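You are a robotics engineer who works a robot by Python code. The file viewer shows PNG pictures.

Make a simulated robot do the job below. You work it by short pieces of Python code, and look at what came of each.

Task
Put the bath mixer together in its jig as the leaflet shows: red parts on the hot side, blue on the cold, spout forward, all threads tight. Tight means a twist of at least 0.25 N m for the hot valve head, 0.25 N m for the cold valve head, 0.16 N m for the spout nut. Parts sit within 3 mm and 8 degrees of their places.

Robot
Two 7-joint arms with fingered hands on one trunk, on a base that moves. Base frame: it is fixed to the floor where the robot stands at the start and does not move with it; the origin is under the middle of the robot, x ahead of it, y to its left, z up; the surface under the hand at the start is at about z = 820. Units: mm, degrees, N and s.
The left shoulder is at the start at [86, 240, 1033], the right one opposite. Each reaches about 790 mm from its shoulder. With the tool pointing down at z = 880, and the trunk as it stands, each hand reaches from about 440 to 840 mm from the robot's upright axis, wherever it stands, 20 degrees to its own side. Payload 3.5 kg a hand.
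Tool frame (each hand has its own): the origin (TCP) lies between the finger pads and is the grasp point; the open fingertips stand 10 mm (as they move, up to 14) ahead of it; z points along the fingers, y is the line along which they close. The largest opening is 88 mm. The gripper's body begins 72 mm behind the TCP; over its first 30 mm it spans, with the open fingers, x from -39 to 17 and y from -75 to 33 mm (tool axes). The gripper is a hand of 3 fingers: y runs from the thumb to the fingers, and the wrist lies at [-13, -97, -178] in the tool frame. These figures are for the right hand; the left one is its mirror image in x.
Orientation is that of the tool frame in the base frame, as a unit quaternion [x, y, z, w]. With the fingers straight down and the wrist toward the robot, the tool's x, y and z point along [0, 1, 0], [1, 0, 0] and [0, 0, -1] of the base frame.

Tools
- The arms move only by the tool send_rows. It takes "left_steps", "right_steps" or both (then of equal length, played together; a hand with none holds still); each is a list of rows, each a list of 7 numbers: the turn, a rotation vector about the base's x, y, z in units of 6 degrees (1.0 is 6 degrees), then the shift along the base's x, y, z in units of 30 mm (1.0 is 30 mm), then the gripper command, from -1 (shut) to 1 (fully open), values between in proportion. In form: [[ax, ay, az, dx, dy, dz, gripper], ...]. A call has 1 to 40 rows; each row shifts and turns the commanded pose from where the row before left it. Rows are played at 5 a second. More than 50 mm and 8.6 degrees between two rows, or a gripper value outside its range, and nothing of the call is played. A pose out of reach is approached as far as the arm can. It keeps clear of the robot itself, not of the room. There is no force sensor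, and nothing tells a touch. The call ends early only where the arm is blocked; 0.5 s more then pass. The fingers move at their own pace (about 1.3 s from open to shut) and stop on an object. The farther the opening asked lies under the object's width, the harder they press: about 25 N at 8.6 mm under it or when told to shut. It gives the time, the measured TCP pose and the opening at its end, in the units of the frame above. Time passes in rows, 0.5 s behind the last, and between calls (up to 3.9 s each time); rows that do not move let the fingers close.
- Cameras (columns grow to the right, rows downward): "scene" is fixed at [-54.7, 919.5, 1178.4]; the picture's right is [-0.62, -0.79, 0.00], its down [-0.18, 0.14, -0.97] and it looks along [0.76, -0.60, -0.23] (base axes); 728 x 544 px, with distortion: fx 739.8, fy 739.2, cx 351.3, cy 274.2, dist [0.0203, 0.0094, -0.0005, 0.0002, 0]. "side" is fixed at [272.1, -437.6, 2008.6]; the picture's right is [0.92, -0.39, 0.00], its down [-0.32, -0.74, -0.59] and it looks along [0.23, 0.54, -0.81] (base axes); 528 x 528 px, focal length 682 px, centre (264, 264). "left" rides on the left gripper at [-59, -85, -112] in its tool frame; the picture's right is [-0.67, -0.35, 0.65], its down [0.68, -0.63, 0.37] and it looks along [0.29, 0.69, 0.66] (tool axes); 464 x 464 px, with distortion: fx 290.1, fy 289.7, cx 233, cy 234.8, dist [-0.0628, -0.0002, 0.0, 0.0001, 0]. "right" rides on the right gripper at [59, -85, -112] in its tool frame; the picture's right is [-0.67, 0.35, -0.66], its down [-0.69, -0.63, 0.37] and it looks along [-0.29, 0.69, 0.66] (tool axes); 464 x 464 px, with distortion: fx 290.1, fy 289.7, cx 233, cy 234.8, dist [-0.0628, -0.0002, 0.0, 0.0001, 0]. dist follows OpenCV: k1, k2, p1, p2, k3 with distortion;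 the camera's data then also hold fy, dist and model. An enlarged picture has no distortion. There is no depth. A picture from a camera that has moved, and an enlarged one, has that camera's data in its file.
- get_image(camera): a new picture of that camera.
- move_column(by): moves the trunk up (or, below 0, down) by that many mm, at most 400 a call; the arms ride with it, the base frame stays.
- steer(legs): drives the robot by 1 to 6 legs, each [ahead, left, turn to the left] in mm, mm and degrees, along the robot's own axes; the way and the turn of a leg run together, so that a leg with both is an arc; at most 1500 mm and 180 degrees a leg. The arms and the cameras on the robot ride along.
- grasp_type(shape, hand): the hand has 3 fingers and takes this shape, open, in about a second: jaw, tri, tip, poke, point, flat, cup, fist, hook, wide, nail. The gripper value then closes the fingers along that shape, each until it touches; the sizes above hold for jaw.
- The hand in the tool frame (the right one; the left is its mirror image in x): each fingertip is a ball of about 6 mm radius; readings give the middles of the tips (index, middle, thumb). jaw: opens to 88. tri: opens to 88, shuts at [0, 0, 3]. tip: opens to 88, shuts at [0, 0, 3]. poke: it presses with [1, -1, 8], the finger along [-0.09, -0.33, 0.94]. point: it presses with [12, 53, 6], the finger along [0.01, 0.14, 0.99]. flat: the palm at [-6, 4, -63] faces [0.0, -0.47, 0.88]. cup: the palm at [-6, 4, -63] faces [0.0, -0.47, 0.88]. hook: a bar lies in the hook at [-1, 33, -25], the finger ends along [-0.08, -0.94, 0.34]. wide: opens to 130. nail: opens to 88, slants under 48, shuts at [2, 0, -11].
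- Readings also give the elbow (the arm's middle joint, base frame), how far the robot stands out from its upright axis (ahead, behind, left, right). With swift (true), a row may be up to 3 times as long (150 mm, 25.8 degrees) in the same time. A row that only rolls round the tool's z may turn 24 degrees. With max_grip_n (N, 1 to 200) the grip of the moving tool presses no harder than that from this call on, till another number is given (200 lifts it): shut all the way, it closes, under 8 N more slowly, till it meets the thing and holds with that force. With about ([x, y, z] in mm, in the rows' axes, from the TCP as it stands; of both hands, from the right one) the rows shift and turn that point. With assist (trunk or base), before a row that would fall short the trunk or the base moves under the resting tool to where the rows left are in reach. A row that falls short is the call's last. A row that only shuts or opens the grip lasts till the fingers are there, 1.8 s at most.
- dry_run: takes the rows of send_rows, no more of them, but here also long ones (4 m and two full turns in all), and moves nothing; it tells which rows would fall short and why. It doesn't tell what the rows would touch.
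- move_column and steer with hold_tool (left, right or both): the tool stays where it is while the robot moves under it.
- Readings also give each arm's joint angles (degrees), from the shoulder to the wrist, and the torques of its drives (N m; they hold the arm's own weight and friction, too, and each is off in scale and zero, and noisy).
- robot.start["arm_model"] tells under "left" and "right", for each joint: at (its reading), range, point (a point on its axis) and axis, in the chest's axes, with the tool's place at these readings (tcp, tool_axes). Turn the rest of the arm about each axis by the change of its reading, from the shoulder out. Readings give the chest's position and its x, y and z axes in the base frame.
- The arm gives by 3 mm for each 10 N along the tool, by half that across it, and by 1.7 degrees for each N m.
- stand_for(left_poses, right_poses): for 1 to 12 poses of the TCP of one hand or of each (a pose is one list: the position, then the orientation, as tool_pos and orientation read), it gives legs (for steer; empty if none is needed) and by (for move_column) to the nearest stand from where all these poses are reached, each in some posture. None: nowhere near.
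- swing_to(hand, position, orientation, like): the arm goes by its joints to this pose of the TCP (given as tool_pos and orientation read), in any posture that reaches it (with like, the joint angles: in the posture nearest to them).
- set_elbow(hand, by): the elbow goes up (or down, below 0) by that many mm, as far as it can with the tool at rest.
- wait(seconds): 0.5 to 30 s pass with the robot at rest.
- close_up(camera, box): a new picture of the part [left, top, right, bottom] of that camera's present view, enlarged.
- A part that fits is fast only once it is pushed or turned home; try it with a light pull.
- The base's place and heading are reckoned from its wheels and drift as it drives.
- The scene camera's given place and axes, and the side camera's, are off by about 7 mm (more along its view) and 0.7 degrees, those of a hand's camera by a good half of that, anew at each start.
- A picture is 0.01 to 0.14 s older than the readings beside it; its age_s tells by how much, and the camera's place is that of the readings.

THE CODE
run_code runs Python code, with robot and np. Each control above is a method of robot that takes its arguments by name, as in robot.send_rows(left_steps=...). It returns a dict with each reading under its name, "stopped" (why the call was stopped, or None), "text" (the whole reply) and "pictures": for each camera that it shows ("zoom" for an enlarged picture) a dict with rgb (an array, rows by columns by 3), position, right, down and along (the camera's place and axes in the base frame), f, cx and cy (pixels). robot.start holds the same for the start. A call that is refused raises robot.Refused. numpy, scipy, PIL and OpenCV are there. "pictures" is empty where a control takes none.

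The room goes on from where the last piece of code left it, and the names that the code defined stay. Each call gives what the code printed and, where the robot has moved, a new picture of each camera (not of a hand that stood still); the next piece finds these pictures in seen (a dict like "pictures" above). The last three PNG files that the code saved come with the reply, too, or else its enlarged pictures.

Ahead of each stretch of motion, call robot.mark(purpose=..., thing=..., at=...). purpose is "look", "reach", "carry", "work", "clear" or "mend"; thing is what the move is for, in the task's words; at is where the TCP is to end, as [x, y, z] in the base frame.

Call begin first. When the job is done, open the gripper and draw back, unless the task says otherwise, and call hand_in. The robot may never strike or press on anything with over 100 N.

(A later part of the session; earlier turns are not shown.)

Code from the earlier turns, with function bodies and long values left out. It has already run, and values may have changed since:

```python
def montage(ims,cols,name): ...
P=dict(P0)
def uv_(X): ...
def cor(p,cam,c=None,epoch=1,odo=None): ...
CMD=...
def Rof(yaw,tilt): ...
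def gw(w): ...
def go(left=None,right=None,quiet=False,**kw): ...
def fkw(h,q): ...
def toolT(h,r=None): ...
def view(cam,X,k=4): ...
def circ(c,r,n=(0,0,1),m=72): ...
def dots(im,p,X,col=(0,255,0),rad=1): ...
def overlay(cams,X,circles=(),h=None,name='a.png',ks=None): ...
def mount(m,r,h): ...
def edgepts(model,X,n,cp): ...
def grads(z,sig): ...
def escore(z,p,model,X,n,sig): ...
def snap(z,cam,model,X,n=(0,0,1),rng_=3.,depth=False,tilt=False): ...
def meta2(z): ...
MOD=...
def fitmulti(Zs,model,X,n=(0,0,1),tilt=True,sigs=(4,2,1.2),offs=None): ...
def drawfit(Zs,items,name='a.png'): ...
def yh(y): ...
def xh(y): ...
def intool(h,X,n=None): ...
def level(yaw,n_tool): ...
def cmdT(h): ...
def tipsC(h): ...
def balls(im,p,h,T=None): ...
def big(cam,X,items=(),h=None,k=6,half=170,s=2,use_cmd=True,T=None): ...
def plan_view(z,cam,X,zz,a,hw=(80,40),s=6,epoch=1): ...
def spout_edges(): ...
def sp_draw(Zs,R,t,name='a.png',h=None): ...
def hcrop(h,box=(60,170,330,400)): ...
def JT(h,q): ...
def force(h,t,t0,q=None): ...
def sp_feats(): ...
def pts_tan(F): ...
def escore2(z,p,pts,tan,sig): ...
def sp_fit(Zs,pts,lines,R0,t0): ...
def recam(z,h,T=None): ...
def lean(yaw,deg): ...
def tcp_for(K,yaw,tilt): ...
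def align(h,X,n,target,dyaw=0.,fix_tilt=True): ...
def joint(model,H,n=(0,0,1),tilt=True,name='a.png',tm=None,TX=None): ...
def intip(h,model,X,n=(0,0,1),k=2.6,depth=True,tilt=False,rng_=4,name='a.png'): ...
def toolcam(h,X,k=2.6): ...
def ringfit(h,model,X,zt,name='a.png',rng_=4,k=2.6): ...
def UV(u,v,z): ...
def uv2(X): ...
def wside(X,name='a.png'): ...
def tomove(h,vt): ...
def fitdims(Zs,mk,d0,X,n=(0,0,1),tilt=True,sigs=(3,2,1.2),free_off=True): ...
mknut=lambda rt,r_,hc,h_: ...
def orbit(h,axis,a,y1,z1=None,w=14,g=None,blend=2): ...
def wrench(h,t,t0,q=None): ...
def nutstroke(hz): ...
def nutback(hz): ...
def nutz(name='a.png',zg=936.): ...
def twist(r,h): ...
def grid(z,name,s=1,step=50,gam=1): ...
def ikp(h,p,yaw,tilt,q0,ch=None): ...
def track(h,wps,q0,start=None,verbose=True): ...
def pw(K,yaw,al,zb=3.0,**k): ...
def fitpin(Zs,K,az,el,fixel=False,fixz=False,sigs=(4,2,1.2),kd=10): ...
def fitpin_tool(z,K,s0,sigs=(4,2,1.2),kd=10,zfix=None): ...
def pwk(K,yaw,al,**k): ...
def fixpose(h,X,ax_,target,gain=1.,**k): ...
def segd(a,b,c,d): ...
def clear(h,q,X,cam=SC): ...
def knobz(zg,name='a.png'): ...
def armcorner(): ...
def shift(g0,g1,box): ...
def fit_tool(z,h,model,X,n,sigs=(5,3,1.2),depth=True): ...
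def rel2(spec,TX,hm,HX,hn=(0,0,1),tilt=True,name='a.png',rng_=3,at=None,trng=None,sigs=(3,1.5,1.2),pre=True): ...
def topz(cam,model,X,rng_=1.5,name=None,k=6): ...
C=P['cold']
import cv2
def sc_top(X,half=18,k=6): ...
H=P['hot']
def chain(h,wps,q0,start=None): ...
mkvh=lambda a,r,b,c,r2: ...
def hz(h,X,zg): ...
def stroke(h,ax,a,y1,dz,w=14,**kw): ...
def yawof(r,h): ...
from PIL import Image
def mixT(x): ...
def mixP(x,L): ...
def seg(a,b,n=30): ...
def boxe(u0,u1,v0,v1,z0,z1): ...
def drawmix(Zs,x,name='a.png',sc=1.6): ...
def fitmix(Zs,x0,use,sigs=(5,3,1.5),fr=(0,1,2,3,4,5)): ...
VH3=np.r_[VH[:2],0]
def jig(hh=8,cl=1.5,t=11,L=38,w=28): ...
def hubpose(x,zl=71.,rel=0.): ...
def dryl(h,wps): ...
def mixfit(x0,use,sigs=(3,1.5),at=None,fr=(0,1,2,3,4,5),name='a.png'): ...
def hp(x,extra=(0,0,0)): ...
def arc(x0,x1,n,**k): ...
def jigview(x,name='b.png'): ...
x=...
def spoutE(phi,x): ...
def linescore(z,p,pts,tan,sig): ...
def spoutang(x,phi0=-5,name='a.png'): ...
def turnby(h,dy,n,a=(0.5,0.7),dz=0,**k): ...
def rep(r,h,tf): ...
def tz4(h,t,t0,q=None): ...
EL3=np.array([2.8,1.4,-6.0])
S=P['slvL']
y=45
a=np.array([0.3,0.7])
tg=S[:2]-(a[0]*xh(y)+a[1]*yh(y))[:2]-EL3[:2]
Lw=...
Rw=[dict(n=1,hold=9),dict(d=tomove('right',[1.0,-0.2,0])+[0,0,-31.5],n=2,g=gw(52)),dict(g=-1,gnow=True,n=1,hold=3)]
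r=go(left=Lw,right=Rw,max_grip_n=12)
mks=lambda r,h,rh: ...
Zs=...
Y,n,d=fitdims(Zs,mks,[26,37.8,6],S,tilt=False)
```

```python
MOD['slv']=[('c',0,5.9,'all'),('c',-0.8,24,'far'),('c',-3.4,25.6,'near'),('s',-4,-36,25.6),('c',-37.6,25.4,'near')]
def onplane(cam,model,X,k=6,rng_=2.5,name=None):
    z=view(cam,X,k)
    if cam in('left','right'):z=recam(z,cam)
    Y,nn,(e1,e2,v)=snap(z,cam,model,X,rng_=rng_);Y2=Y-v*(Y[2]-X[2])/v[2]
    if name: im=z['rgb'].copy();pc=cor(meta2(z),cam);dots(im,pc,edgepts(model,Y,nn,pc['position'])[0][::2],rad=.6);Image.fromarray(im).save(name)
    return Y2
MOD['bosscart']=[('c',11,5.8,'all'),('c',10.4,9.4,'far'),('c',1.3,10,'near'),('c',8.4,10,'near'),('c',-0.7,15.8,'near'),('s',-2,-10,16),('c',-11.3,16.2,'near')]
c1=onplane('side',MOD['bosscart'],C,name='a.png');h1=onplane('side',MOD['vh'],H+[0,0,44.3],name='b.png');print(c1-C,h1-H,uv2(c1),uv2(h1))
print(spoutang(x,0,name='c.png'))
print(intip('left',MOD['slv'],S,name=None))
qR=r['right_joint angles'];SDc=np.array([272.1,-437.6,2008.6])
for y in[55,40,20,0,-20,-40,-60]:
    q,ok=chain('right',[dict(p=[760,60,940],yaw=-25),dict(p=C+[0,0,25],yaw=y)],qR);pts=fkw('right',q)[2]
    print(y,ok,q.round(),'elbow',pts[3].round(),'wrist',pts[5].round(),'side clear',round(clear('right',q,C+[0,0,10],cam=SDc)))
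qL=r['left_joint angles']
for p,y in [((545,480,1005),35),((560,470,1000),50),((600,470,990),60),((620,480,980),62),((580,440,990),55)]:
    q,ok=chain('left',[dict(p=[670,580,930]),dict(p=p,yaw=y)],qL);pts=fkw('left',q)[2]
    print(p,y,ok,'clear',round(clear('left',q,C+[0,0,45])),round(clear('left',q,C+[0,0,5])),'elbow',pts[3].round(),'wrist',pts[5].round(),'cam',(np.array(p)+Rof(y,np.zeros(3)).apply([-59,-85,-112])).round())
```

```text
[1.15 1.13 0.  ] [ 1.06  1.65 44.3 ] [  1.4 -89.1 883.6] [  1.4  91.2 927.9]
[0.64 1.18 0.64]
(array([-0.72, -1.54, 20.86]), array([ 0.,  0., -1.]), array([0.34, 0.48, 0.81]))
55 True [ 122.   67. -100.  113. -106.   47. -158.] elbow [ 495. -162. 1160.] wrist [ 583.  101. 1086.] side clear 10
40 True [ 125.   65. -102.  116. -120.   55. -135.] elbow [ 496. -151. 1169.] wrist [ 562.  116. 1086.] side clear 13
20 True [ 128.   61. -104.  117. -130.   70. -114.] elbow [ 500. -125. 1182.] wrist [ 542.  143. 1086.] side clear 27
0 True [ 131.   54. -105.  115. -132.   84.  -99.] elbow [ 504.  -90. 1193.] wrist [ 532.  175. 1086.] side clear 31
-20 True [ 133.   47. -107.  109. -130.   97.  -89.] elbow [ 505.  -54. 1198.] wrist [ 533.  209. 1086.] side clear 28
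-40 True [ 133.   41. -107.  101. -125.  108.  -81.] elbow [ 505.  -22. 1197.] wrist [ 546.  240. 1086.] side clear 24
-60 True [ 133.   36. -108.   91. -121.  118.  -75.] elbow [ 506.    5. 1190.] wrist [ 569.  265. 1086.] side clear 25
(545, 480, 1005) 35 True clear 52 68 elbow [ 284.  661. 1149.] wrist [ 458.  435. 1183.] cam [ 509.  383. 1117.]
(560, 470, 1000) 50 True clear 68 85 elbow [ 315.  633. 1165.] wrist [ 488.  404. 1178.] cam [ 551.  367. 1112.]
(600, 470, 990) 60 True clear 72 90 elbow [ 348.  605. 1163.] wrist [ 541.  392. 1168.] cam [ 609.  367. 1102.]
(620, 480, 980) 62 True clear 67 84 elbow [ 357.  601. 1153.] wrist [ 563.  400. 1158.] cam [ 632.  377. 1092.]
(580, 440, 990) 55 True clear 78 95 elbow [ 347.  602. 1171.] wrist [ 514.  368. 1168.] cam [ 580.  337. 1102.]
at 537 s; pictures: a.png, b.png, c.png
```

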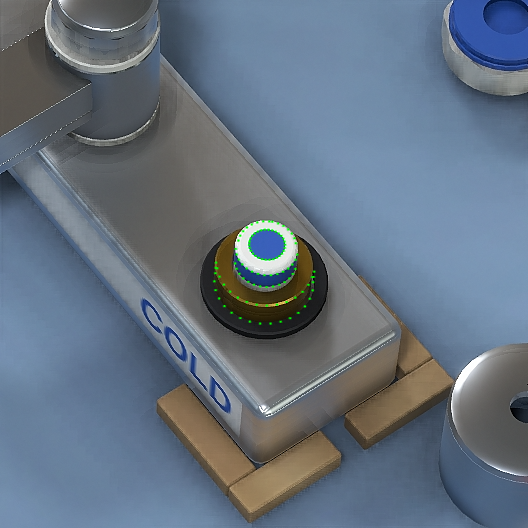

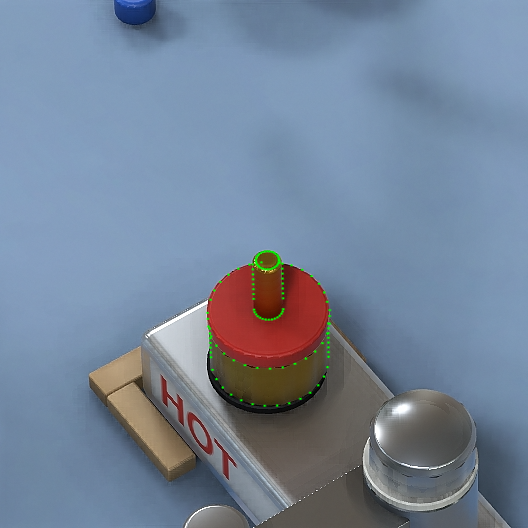

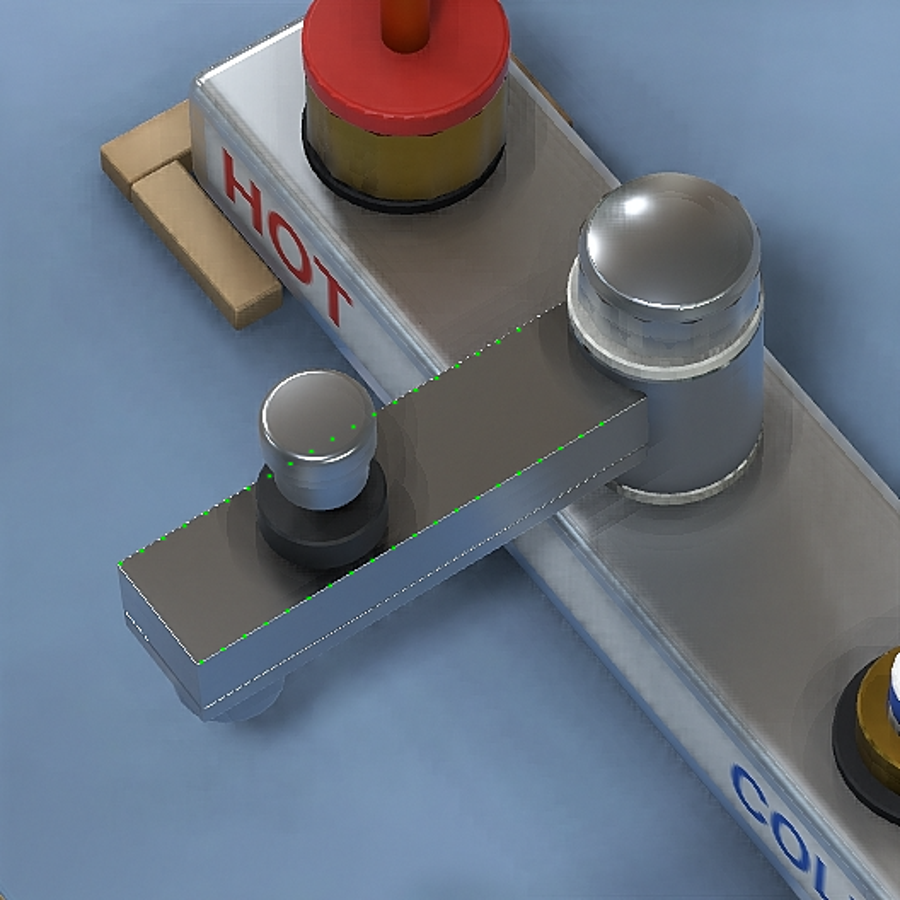

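```python
C2=C+[0.7,1.1,0];H2=H+[1.3,1.4,0]
r=go(left=[dict(d=tomove('left',[-0.4,-1.3,0])+[0,0,-32.5],n=2,g=gw(62)),dict(g=-1,gnow=True,n=1,hold=3)],quiet=True,max_grip_n=12);print(r['left_width'],r['left_fingertips'])
if 38<r['left_width']<52:
    robot.mark(purpose='carry',thing='blue valve head',at=[630,190,905])
    y=50;a=np.array([0.,0.7]);tg=C2[:2]-(a[0]*xh(y)+a[1]*yh(y))[:2]-np.array([-0.9,-0.8])
    Lw=[dict(d=[0,0,35],n=2,via=True),dict(p=[640,560,965],via=True,v=30),dict(p=[560,488,1008],yaw=50,v=30)]
    Rw=[dict(d=[0,0,35],n=2,via=True),dict(p=[790,20,945],yaw=-12,via=True),dict(p=[650,165,950],yaw=40,via=True),dict(p=[*tg,932],yaw=y,via=True),dict(p=[*tg,909],n=2)]
    dryl('right',Rw)
    r=go(left=Lw,right=Rw);freeR=np.array(r['right_joint torques'])
    MOD['vhh']=[('c',-26.3,5,'near'),('s',-8,-24,5),('c',-26.5,20.2,'all'),('c',-33,20.9,'near'),('c',-55,20.3,'near')]
    print(rel2({'scene':(None,6),'right':(MOD['bossr'],2.4)},C2,MOD['vh'],C2+[0,0,60],at=C2+[0,0,18],name='d.png',rng_=3))
```

```text
left cmd [676.86 587.05 865.5 ] 45 err [ 3.84  2.25 -7.  ]
43.9 [[-7.0, 27.7, 3.3], [6.9, 28.6, 3.1], [0.4, -28.3, 2.4]]
15 every row is in reach
t 544.0 stopped None
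left [563.4, 488.2, 1001.5] yaw 49.9 tilt [0.04 0.11] w 43.1 tri tips [[-7.0, 26.6, 3.2], [6.9, 28.6, 3.1], [0.4, -28.3, 2.4]]
   q [118.8, 71.9, -78.5, 113.6, 120.9, -125.7, 145.9] tq [12.93, 1.36, 3.89, -2.98, -0.54, -0.22, 0.03] elb [302.3, 641.4, 1164.0]
right [627.5, 188.1, 906.9] yaw 50.3 tilt [-0.19 -0.18] w 33.6 tri tips [[7.1, 21.2, 2.5], [-6.6, 23.7, 3.3], [0.6, -25.0, 2.2]]
   q [120.9, 67.8, -98.3, 114.8, -111.7, 50.6, -150.5] tq [13.6, 1.28, 6.36, -1.1, -0.15, -0.48, 0.19] elb [491.6, -165.3, 1161.4]
    left cmd [ 560.  488. 1008.] 50 err [ 3.4  0.2 -6.5]
    right cmd [629.52 189.23 909.  ] 50 err [-2.02 -1.13 -2.1 ]
offs {'scene': [0.0, 0.0, 0.0], 'right': [0.2, 0.1, 0.2]} no tilt [-0.92 -1.68 60.55] held-target [-0.42 -1.68 60.7 ] tilt [ 2.  -0.5]
(array([628.66, 187.29, 944.33]), array([ 0.03, -0.01,  1.  ]))
at 544 s; pictures: scene, right, left, side, d.png
```

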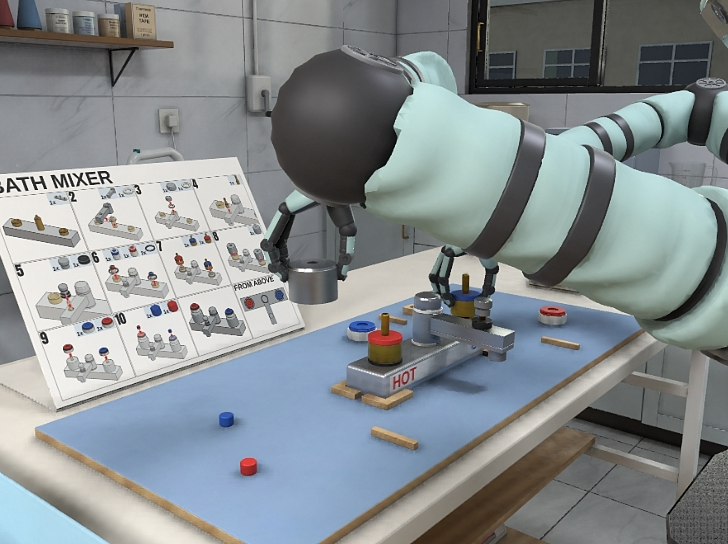

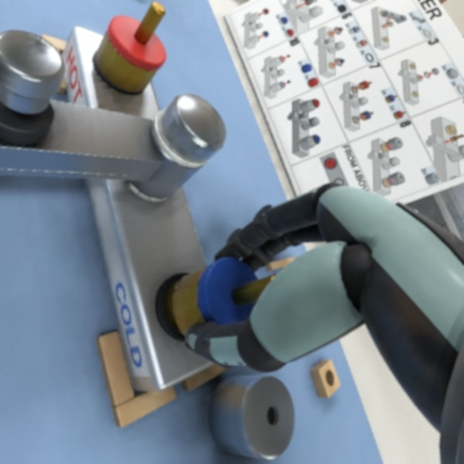

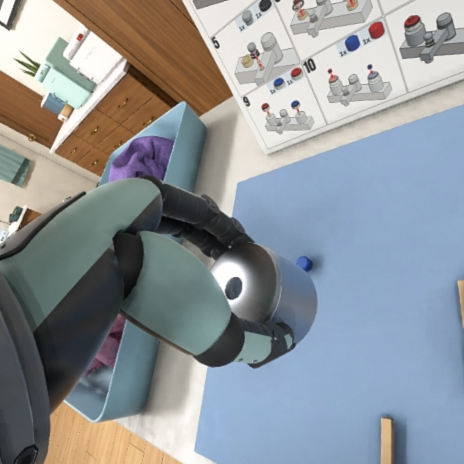

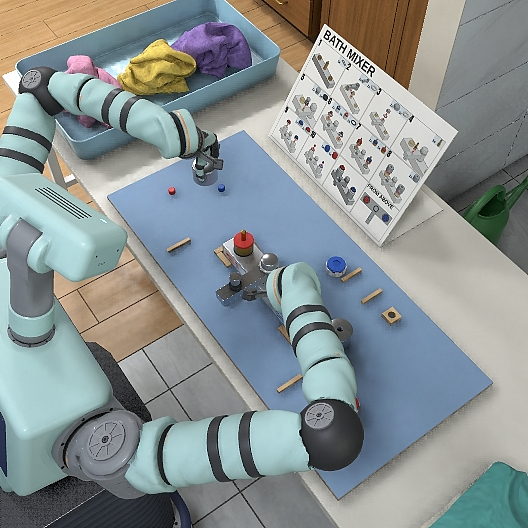

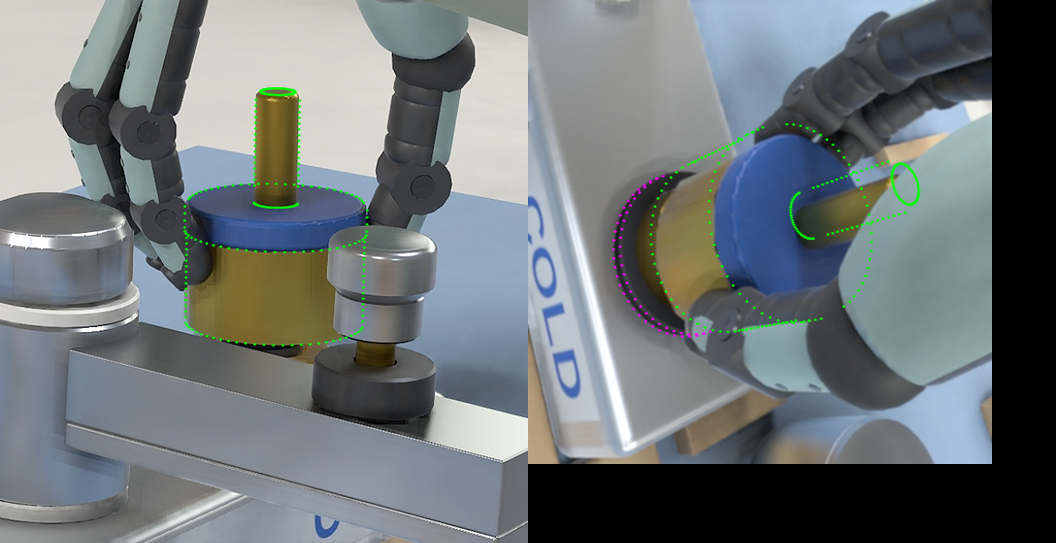

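```python
MOD['vhh']=[('c',-26.3,5,'near'),('s',-10,-24,5),('c',-26.6,20.3,'all'),('c',-33,20.9,'near'),('c',-55,20.3,'near'),('s',-28,-52,20.5)]
def two(h,Ct,X0,tm='bossr',hm='vhh',sm='vh',k=2.4,rng_=4,at=None,name='d.png',sct=None,tilt=False):
    at=Ct+[0,0,18] if at is None else at
    zh=recam(view(h,at,k),h);zs=view('scene',at,6)
    oh=snap(zh,h,MOD[tm],Ct,rng_=2.5)[0]-Ct if tm else np.zeros(3);os_=snap(zs,'scene',MOD[sct],Ct,rng_=1.5)[0]-Ct if sct else np.zeros(3)
    Yh,nh,(e1,e2,v)=snap(zh,h,MOD[hm],X0+oh,rng_=rng_,tilt=tilt);Ys,ns,(f1,f2,vs)=snap(zs,'scene',MOD[sm],X0+os_,rng_=rng_,tilt=tilt)
    A=np.array([e1,e2,f1,f2]);b=np.array([(Yh-oh)@e1,(Yh-oh)@e2,(Ys-os_)@f1,(Ys-os_)@f2]);X=np.linalg.lstsq(A,b,rcond=None)[0]
    ims=[]
    for c,z,m,Y,n,o,t in((h,zh,hm,Yh,nh,oh,tm),('scene',zs,sm,Ys,ns,os_,sct)):
        pc=cor(meta2(z),c);im=(255*(z['rgb']/255.)**.75).astype(np.uint8);dots(im,pc,edgepts(MOD[m],Y,n,pc['position'])[0],rad=.6)
        if t: dots(im,pc,edgepts(MOD[t],Ct+o,(0,0,1),pc['position'])[0],(255,0,255),.6)
        ims.append(cv2.resize(im[:,100:628] if c=='scene' else im,None,fx=1.4,fy=1.4,interpolation=cv2.INTER_CUBIC))
    montage(ims,2,name);print('oh',oh.round(2),'os',os_.round(2),'held-target',(X-Ct).round(2),'res',(A@X-b).round(2),'tilts',np.degrees(nh[:2]).round(1),np.degrees(ns[:2]).round(1));return X
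X=two('right',C2,C2+[0.5,-3,60],tilt=True)
```

```text
oh [0.21 0.08 0.17] os [0. 0. 0.] held-target [ 1.68 -4.05 59.81] res [-0.02 -0.13  0.08  0.11] tilts [ 2.4 -0.4] [ 2.  -0.5]
at 544 s; pictures: d.png
```

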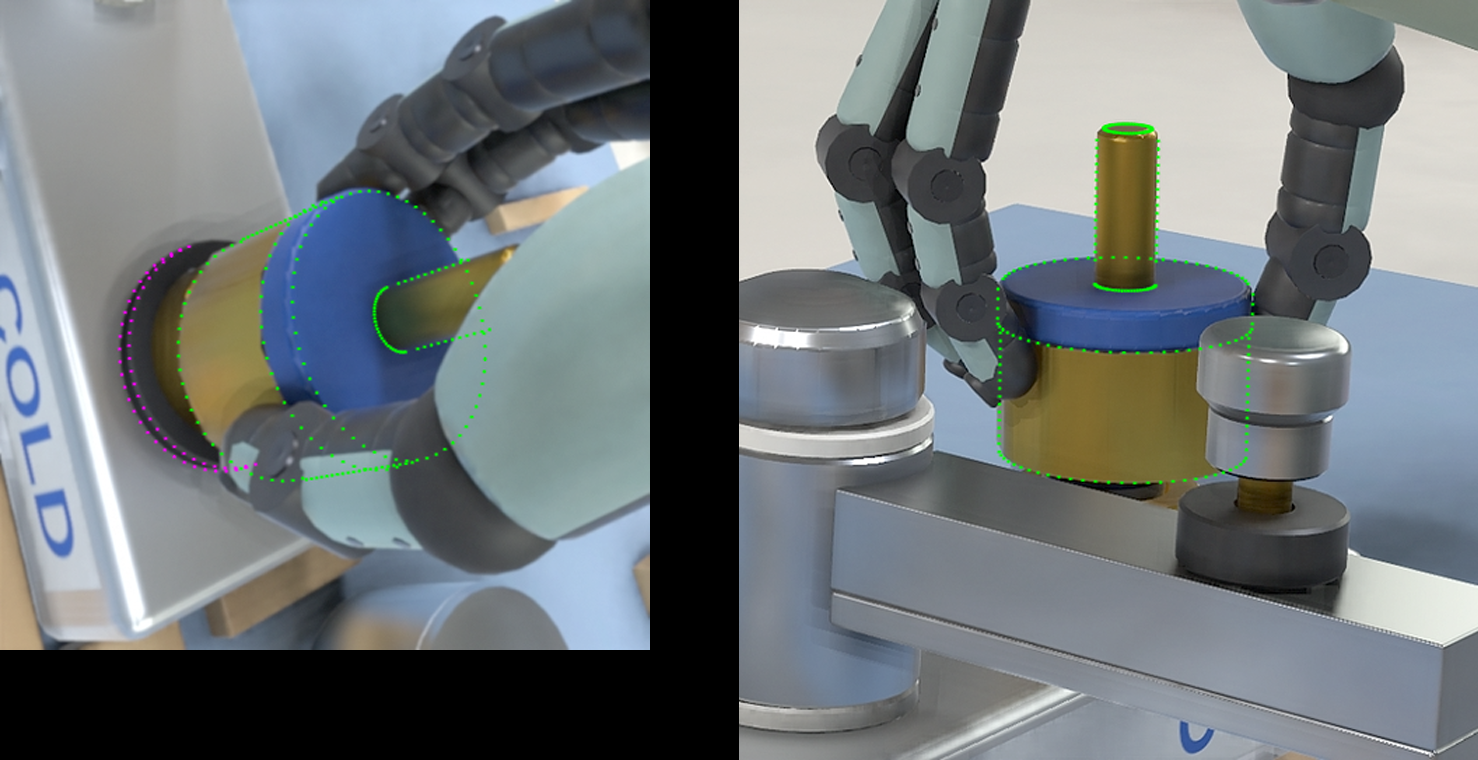

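```python
nH=np.array([np.radians(2.2),np.radians(-0.45),1])
r=go(right=[fixpose('right',X,nH,C2+[0,-0.3,57.6],n=2,hold=1)],quiet=True);print(force('right',r['right_joint torques'],freeR).round(1))
X=two('right',C2,C2+[0,0,57.6],tilt=True,rng_=2.5)
```

```text
right cmd [629.17 192.71 906.73] 50 err [-1.57 -0.31 -0.83]
[-0.3 -0.6  0.4]
oh [0.14 0.1  0.13] os [0. 0. 0.] held-target [ 0.08 -0.16 57.45] res [-0.02 -0.18  0.1   0.15] tilts [-0.3 -0.1] [-0.3 -0.7]
at 545 s; pictures: scene, right, side, d.png
```

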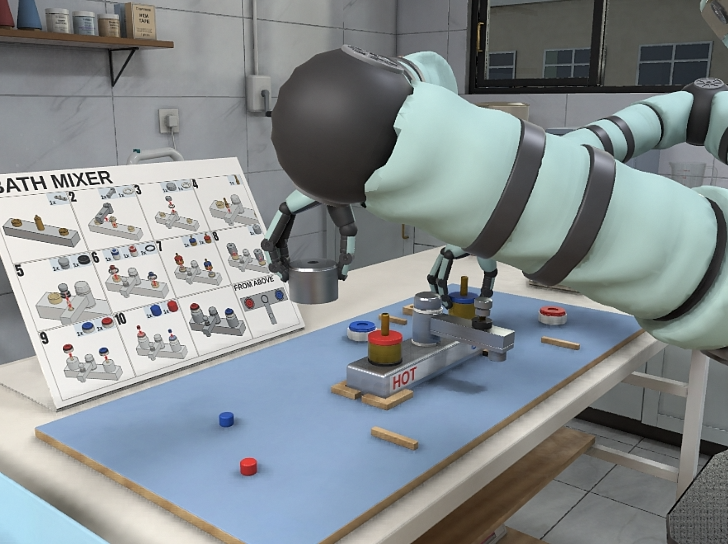

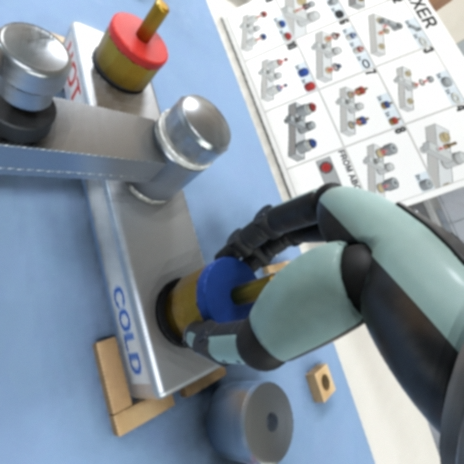

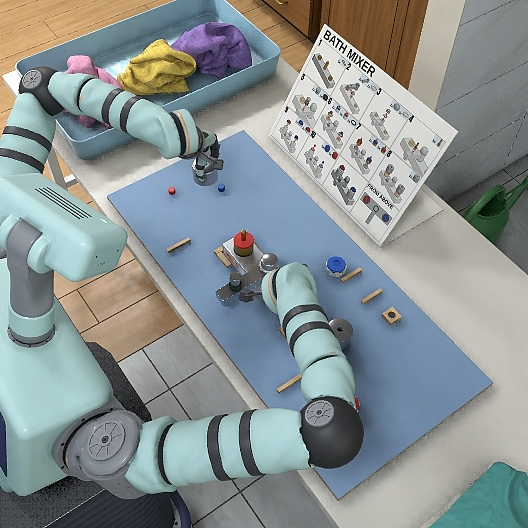

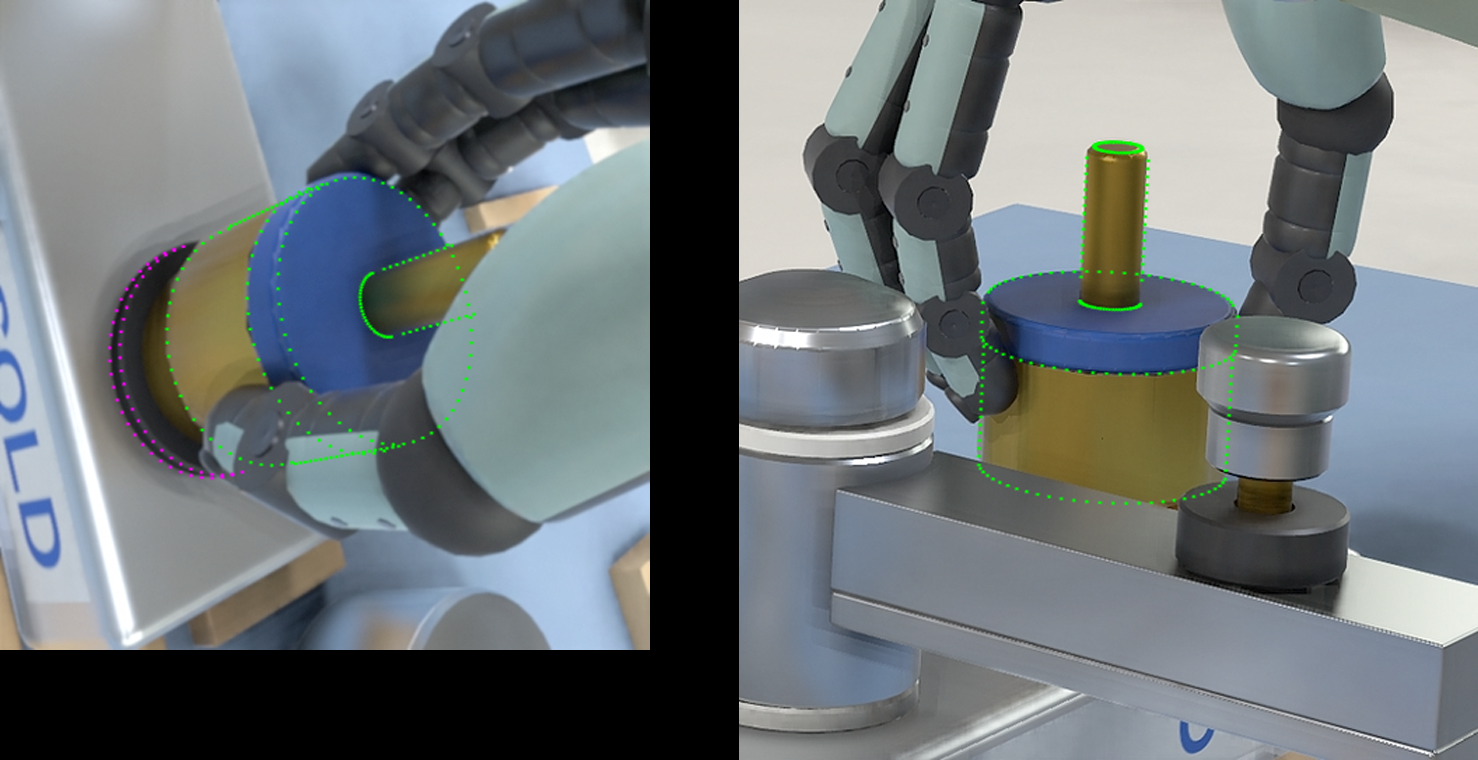

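```python
freeR=np.array(r['right_joint torques']);z0=CMD['right']['p'][2]
for dz,n in ((-5.5,2),(-4.2,2)):
    r=go(right=[dict(d=[0,0,dz],n=n)],quiet=True)
    F=force('right',r['right_joint torques'],freeR);print(F.round(1),topz('scene',MOD['vh'],C2+[0,0,max(49.4,CMD['right']['p'][2]-z0+57.5)],rng_=2.5))
    if F[2]<-3:break
X=two('right',C2,C2+[0,0,49.5],tilt=True,rng_=2.5)
```

```text
right cmd [629.17 192.71 901.23] 50 err [-4.07 -0.41  2.27]
[-0.3  1.  -5.3] 938.64
oh [-0.55  0.42 -0.39] os [0. 0. 0.] held-target [ 2.71 -0.59 50.1 ] res [ 0.18  1.29 -0.75 -1.06] tilts [-2.  -5.2] [ 0.7 -2.5]
at 546 s; pictures: scene, right, side, d.png
```

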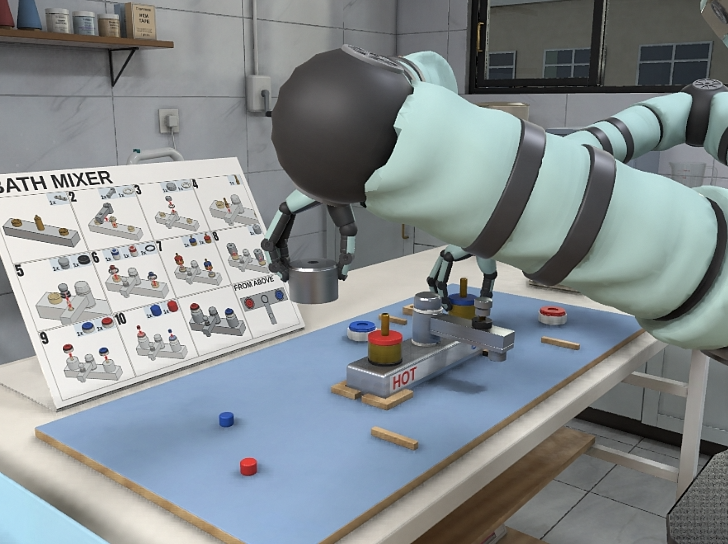

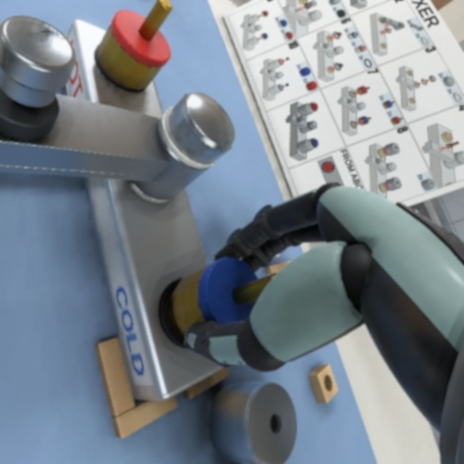

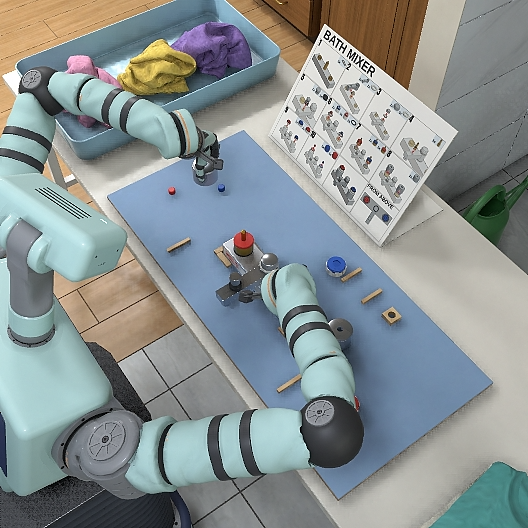

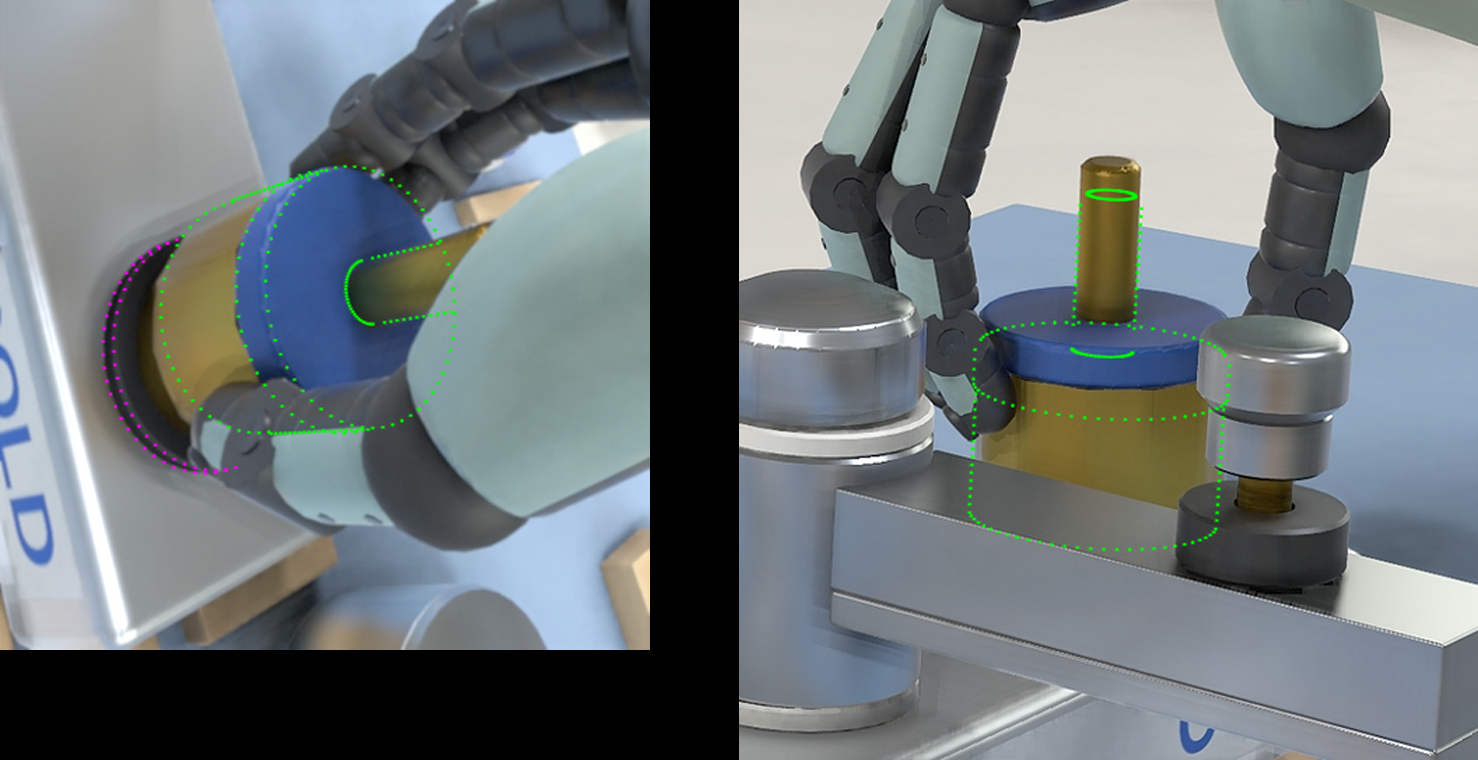

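```python
X=two('right',C2,C2+[0,0,55],tilt=True,rng_=2)
print('hot in scene',(snap(view('scene',H2+[0,0,20],6),'scene',MOD['vh'],H2+[0,0,44.3],rng_=2)[0]-H2-[0,0,44.3]).round(2))
pz=P['post']*[1,1,0]+[1.0,1.25,912.6]
print('hub in scene',(snap(view('scene',pz,6),'scene',MOD['hubm'],pz,rng_=2)[0]-pz).round(2))
z=recam(view('right',C2+[-8,0,-6],4.5),'right');pc=cor(meta2(z),'right');im=(255*(z['rgb']/255.)**.6).astype(np.uint8)
im2=im.copy();dots(im2,pc,edgepts([('c',-11.3,16,'near'),('c',-11.3,20.6,'near'),('c',-14.3,20.8,'near'),('c',0,20.4,'near')],C2,(0,0,1),pc['position'])[0],(255,0,255),.7)
montage([cv2.resize(i,None,fx=2,fy=2,interpolation=cv2.INTER_CUBIC) for i in(im,im2)],2,'a.png')
```

```text
oh [-0.56  0.4  -0.39] os [0. 0. 0.] held-target [ 0.8   0.67 55.09] res [-0.   -0.01  0.    0.01] tilts [0.7 0.4] [ 0.4 -0.3]
hot in scene [-0.3  -0.5   0.35]
hub in scene [-0.27 -0.51  0.57]
at 546 s; pictures: d.png, a.png
```

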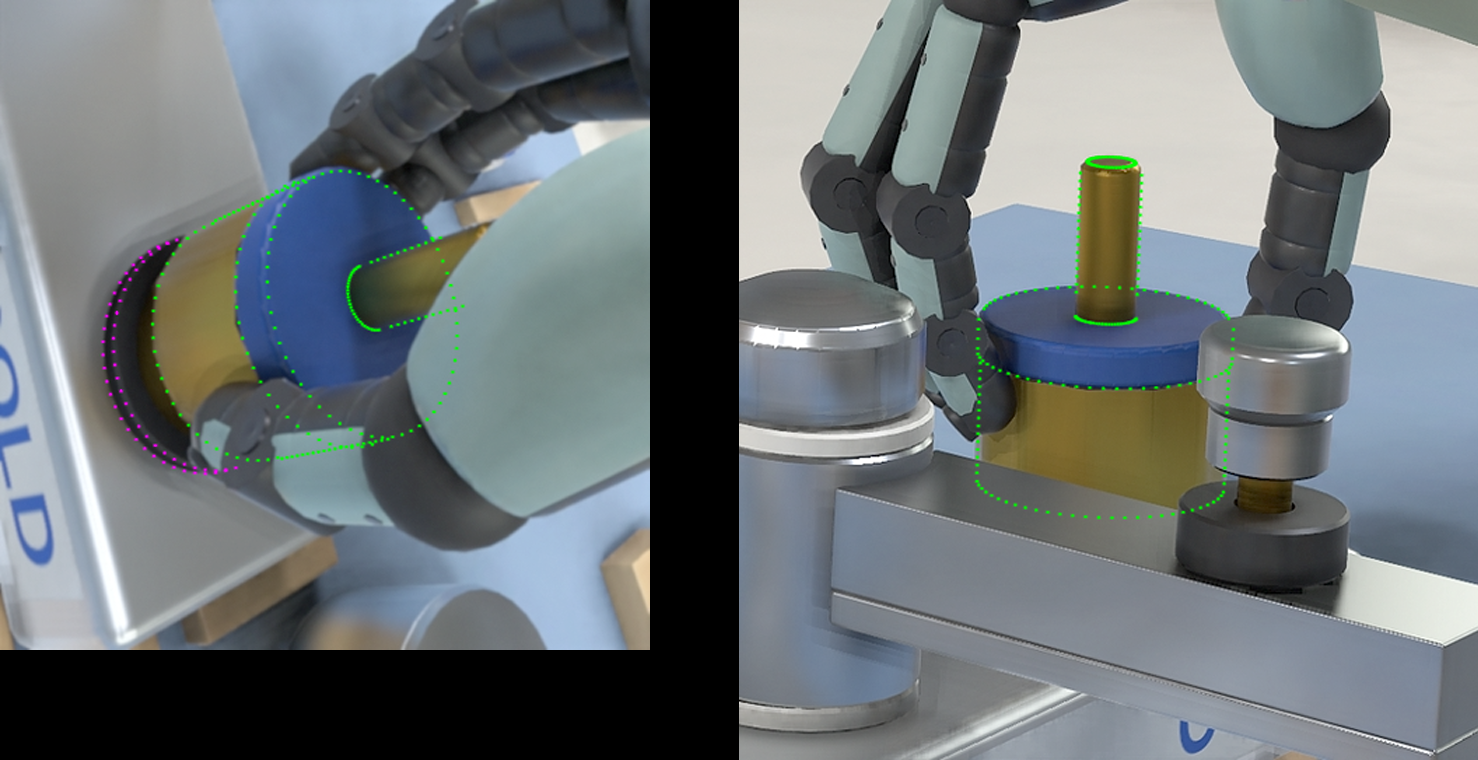

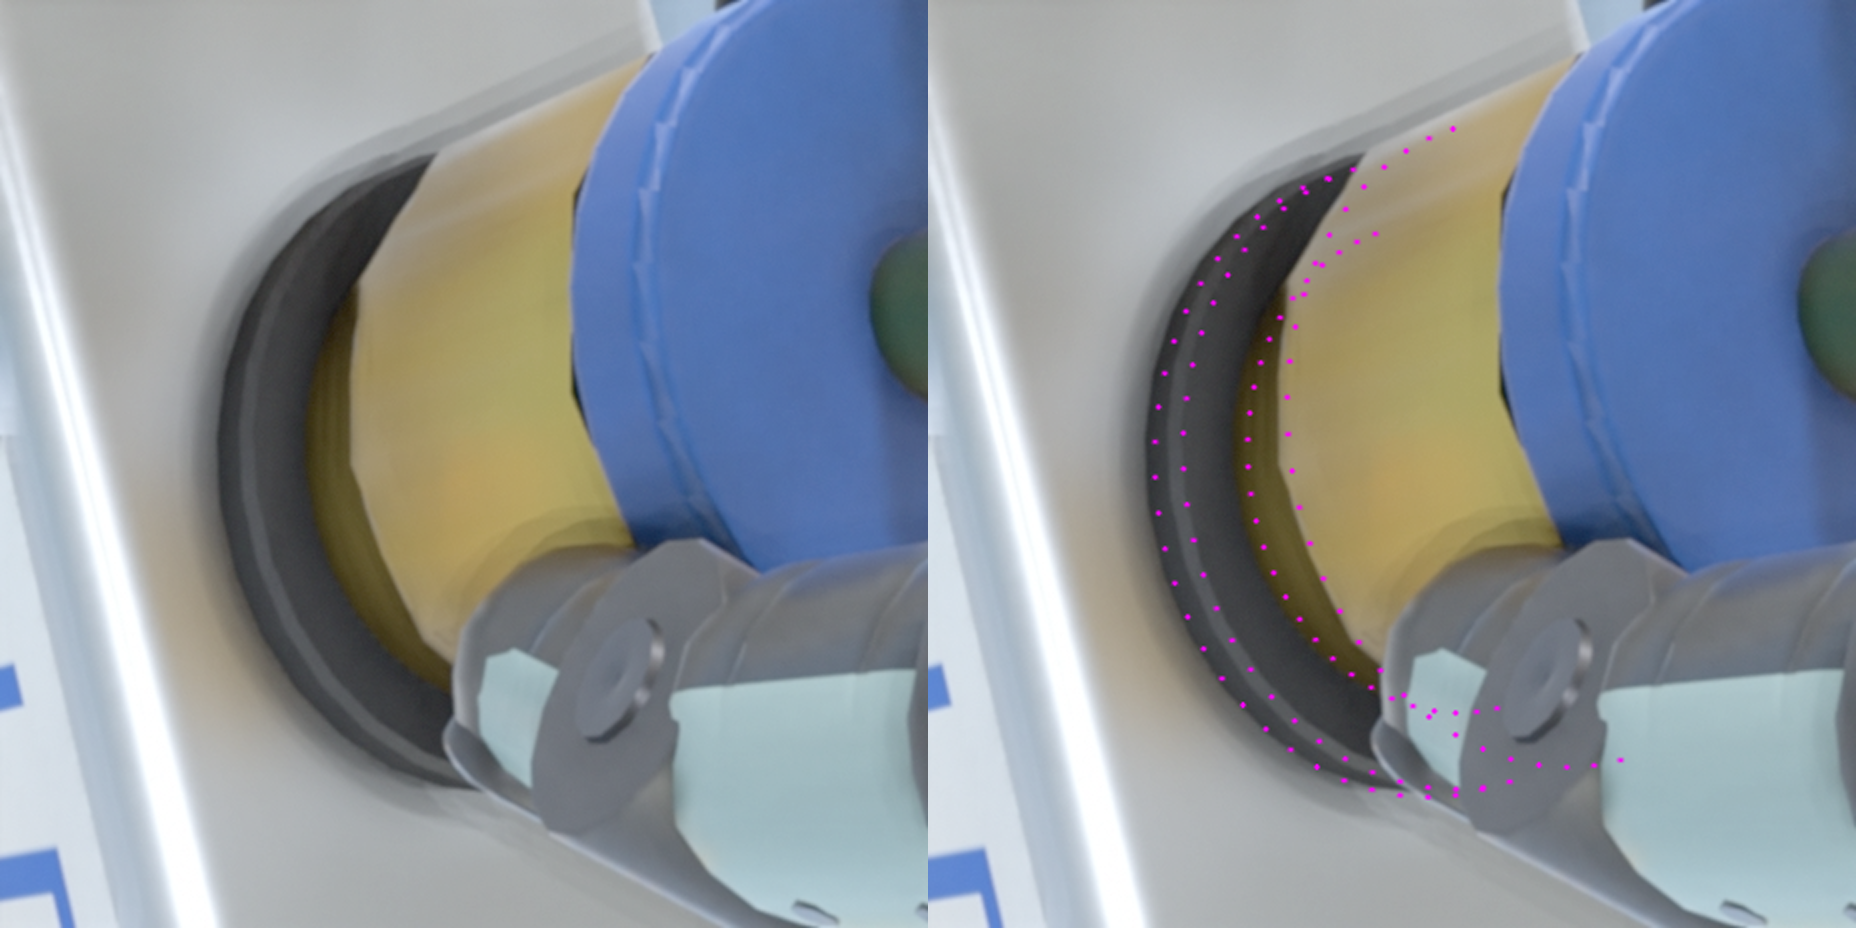

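```python
r=go(right=[dict(d=[-0.3,-0.4,2.4],n=1),dict(d=[-0.3,-0.6,0],n=1),dict(d=[0,0,-2.6],n=2)],quiet=True)
F=force('right',r['right_joint torques'],freeR);zt=topz('scene',MOD['vh'],C2+[0,0,53.5],rng_=2.5);print(F.round(1),zt)
if F[2]>-3 and zt<937.8:
    r=go(right=[dict(d=[0,0,-4.2],n=2)],quiet=True)
    F=force('right',r['right_joint torques'],freeR);zt=topz('scene',MOD['vh'],C2+[0,0,50],rng_=2.5);print(F.round(1),zt)
X=two('right',C2,np.r_[C2[:2],zt],tilt=True,rng_=2)
```

```text
right cmd [628.57 191.71 901.03] 50 err [-2.57 -0.81 -1.53]
[ 0.4  0.3 -0.5] 935.6
    right cmd [628.57 191.71 896.83] 50 err [-1.57 -0.21  1.17]
[ 1.5 -0.3 -3.2] 933.08
oh [-0.85 -0.4  -0.79] os [0. 0. 0.] held-target [ 0.03  0.41 50.07] res [ 0.07  0.6  -0.33 -0.5 ] tilts [0.6 0.5] [ 0.3 -0.1]
at 548 s; pictures: scene, right, side, d.png
```

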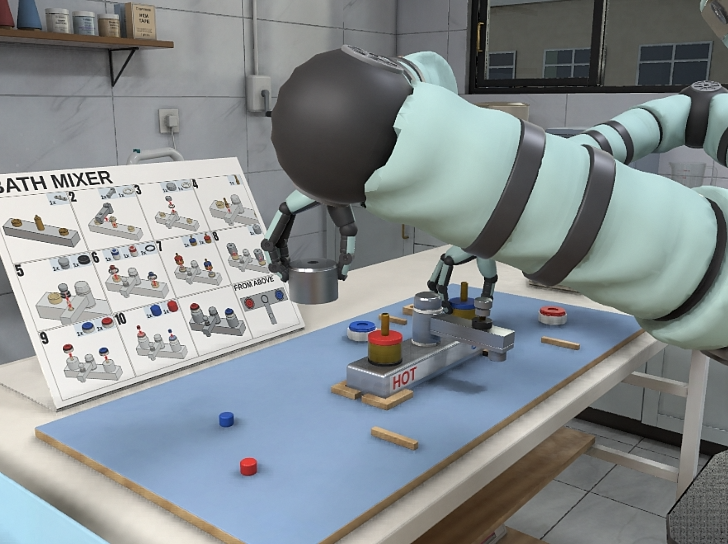

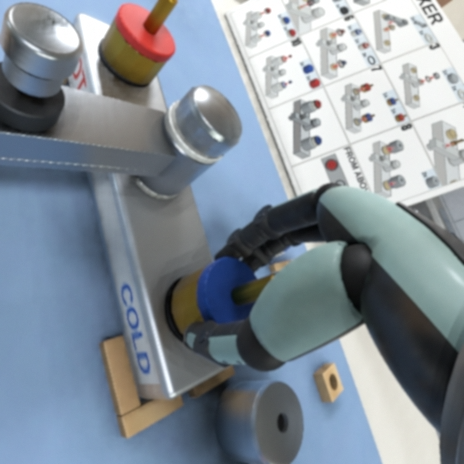

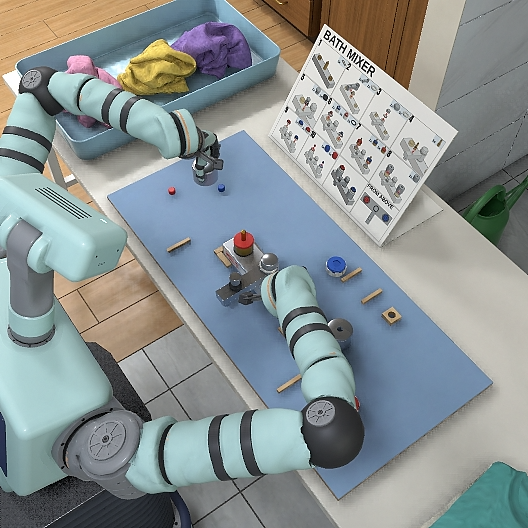

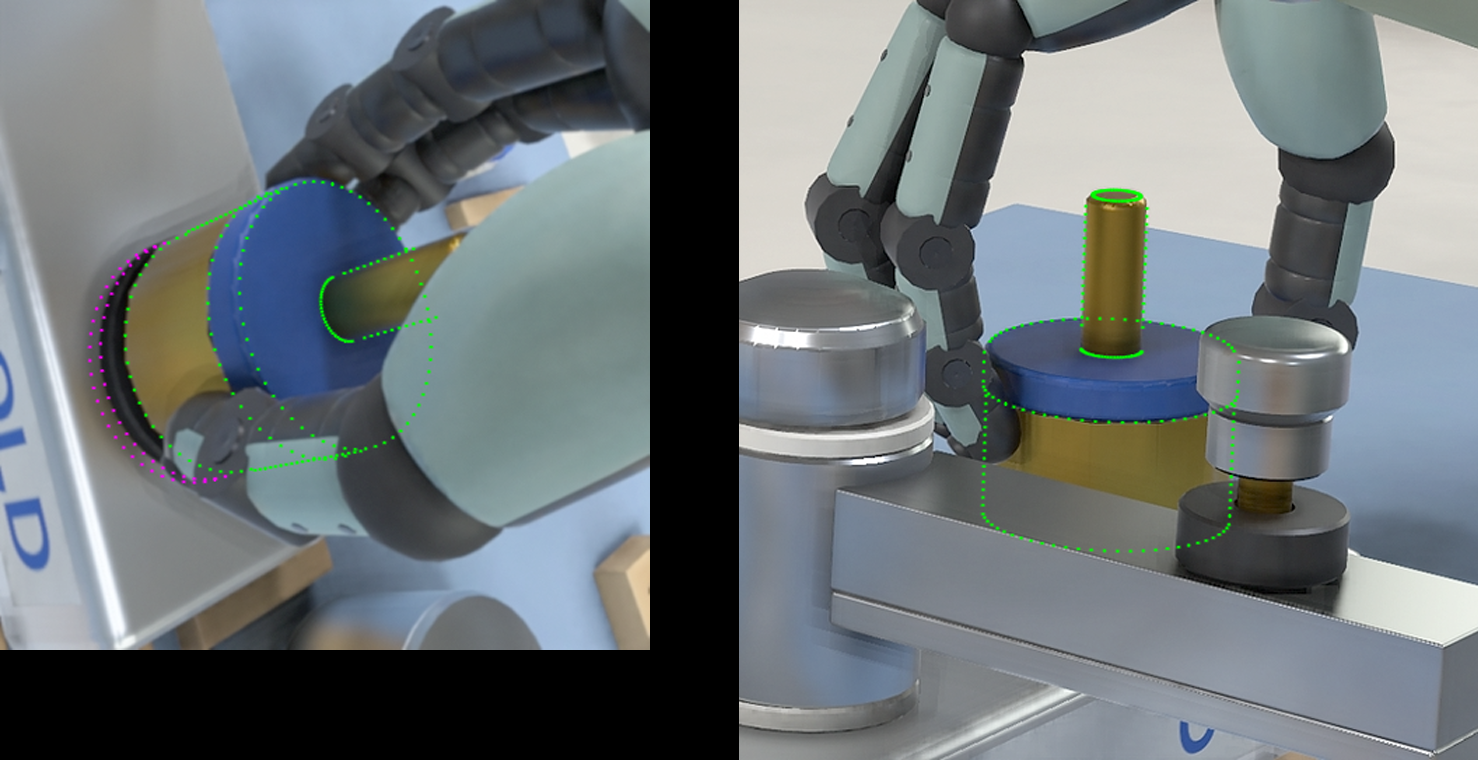

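```python
aR=np.array([-0.3,0.7]);axR=np.array([628.8,188.7])+[1.5,0.7]
qR=r['right_joint angles'];s0=dict(CMD['right'],tilt=np.zeros(3))
track('right',[dict(p=[*axR,897],yaw=y,tilt=np.zeros(3)) for y in range(52,-310,-30)],qR)
wp=orbit('right',axR,aR,-298,896,w=14)
dryl('right',[dict(tilt=np.zeros(3),n=1)]+wp)
```

```text
True True [ 119.   66.  -99.  113. -112.   48. -152.] elbow [ 499. -159. 1151.] wrist [ 581.  105. 1075.]
True True [ 123.   61. -101.  117. -132.   70. -116.] elbow [ 505. -128. 1167.] wrist [ 545.  141. 1075.]
True True [ 128.   51. -103.  112. -135.   91.  -96.] elbow [ 511.  -76. 1180.] wrist [ 532.  190. 1075.]
True True [ 129.   42. -105.  101. -130.  109.  -82.] elbow [ 512.  -25. 1182.] wrist [ 546.  239. 1075.]
True True [ 129.   34. -106.   86. -123.  124.  -73.] elbow [ 512.   13. 1171.] wrist [ 582.  274. 1075.]
True True [ 126.   29. -108.   71. -117.  137.  -64.] elbow [ 513.   37. 1153.] wrist [ 631.  287. 1075.]
True True [ 122.   27. -106.   57. -112.  147.  -51.] elbow [ 519.   42. 1131.] wrist [ 680.  274. 1075.]
True True [ 116.   30.  -95.   52. -108.  149.  -25.] elbow [ 531.   19. 1104.] wrist [ 715.  237. 1075.]
True True [ 105.   37.  -74.   58. -104.  136.   18.] elbow [ 541.  -30. 1066.] wrist [ 728.  188. 1075.]
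True True [  92.   44.  -55.   71. -102.  118.   61.] elbow [ 539.  -82. 1024.] wrist [ 715.  140. 1075.]
True True [  82.   48.  -43.   87. -107.  101.  102.] elbow [ 526. -124.  989.] wrist [ 678.  104. 1075.]
True True [  75.   51.  -37.  101. -122.   91.  142.] elbow [ 513. -149.  969.] wrist [ 629.   92. 1075.]
True True [  69.   44.  -29.  112. -154.  107.  169.] elbow [ 507. -132.  931.] wrist [ 581.  105. 1075.]
26 every row is in reach
at 548 s; pictures: scene, side
```

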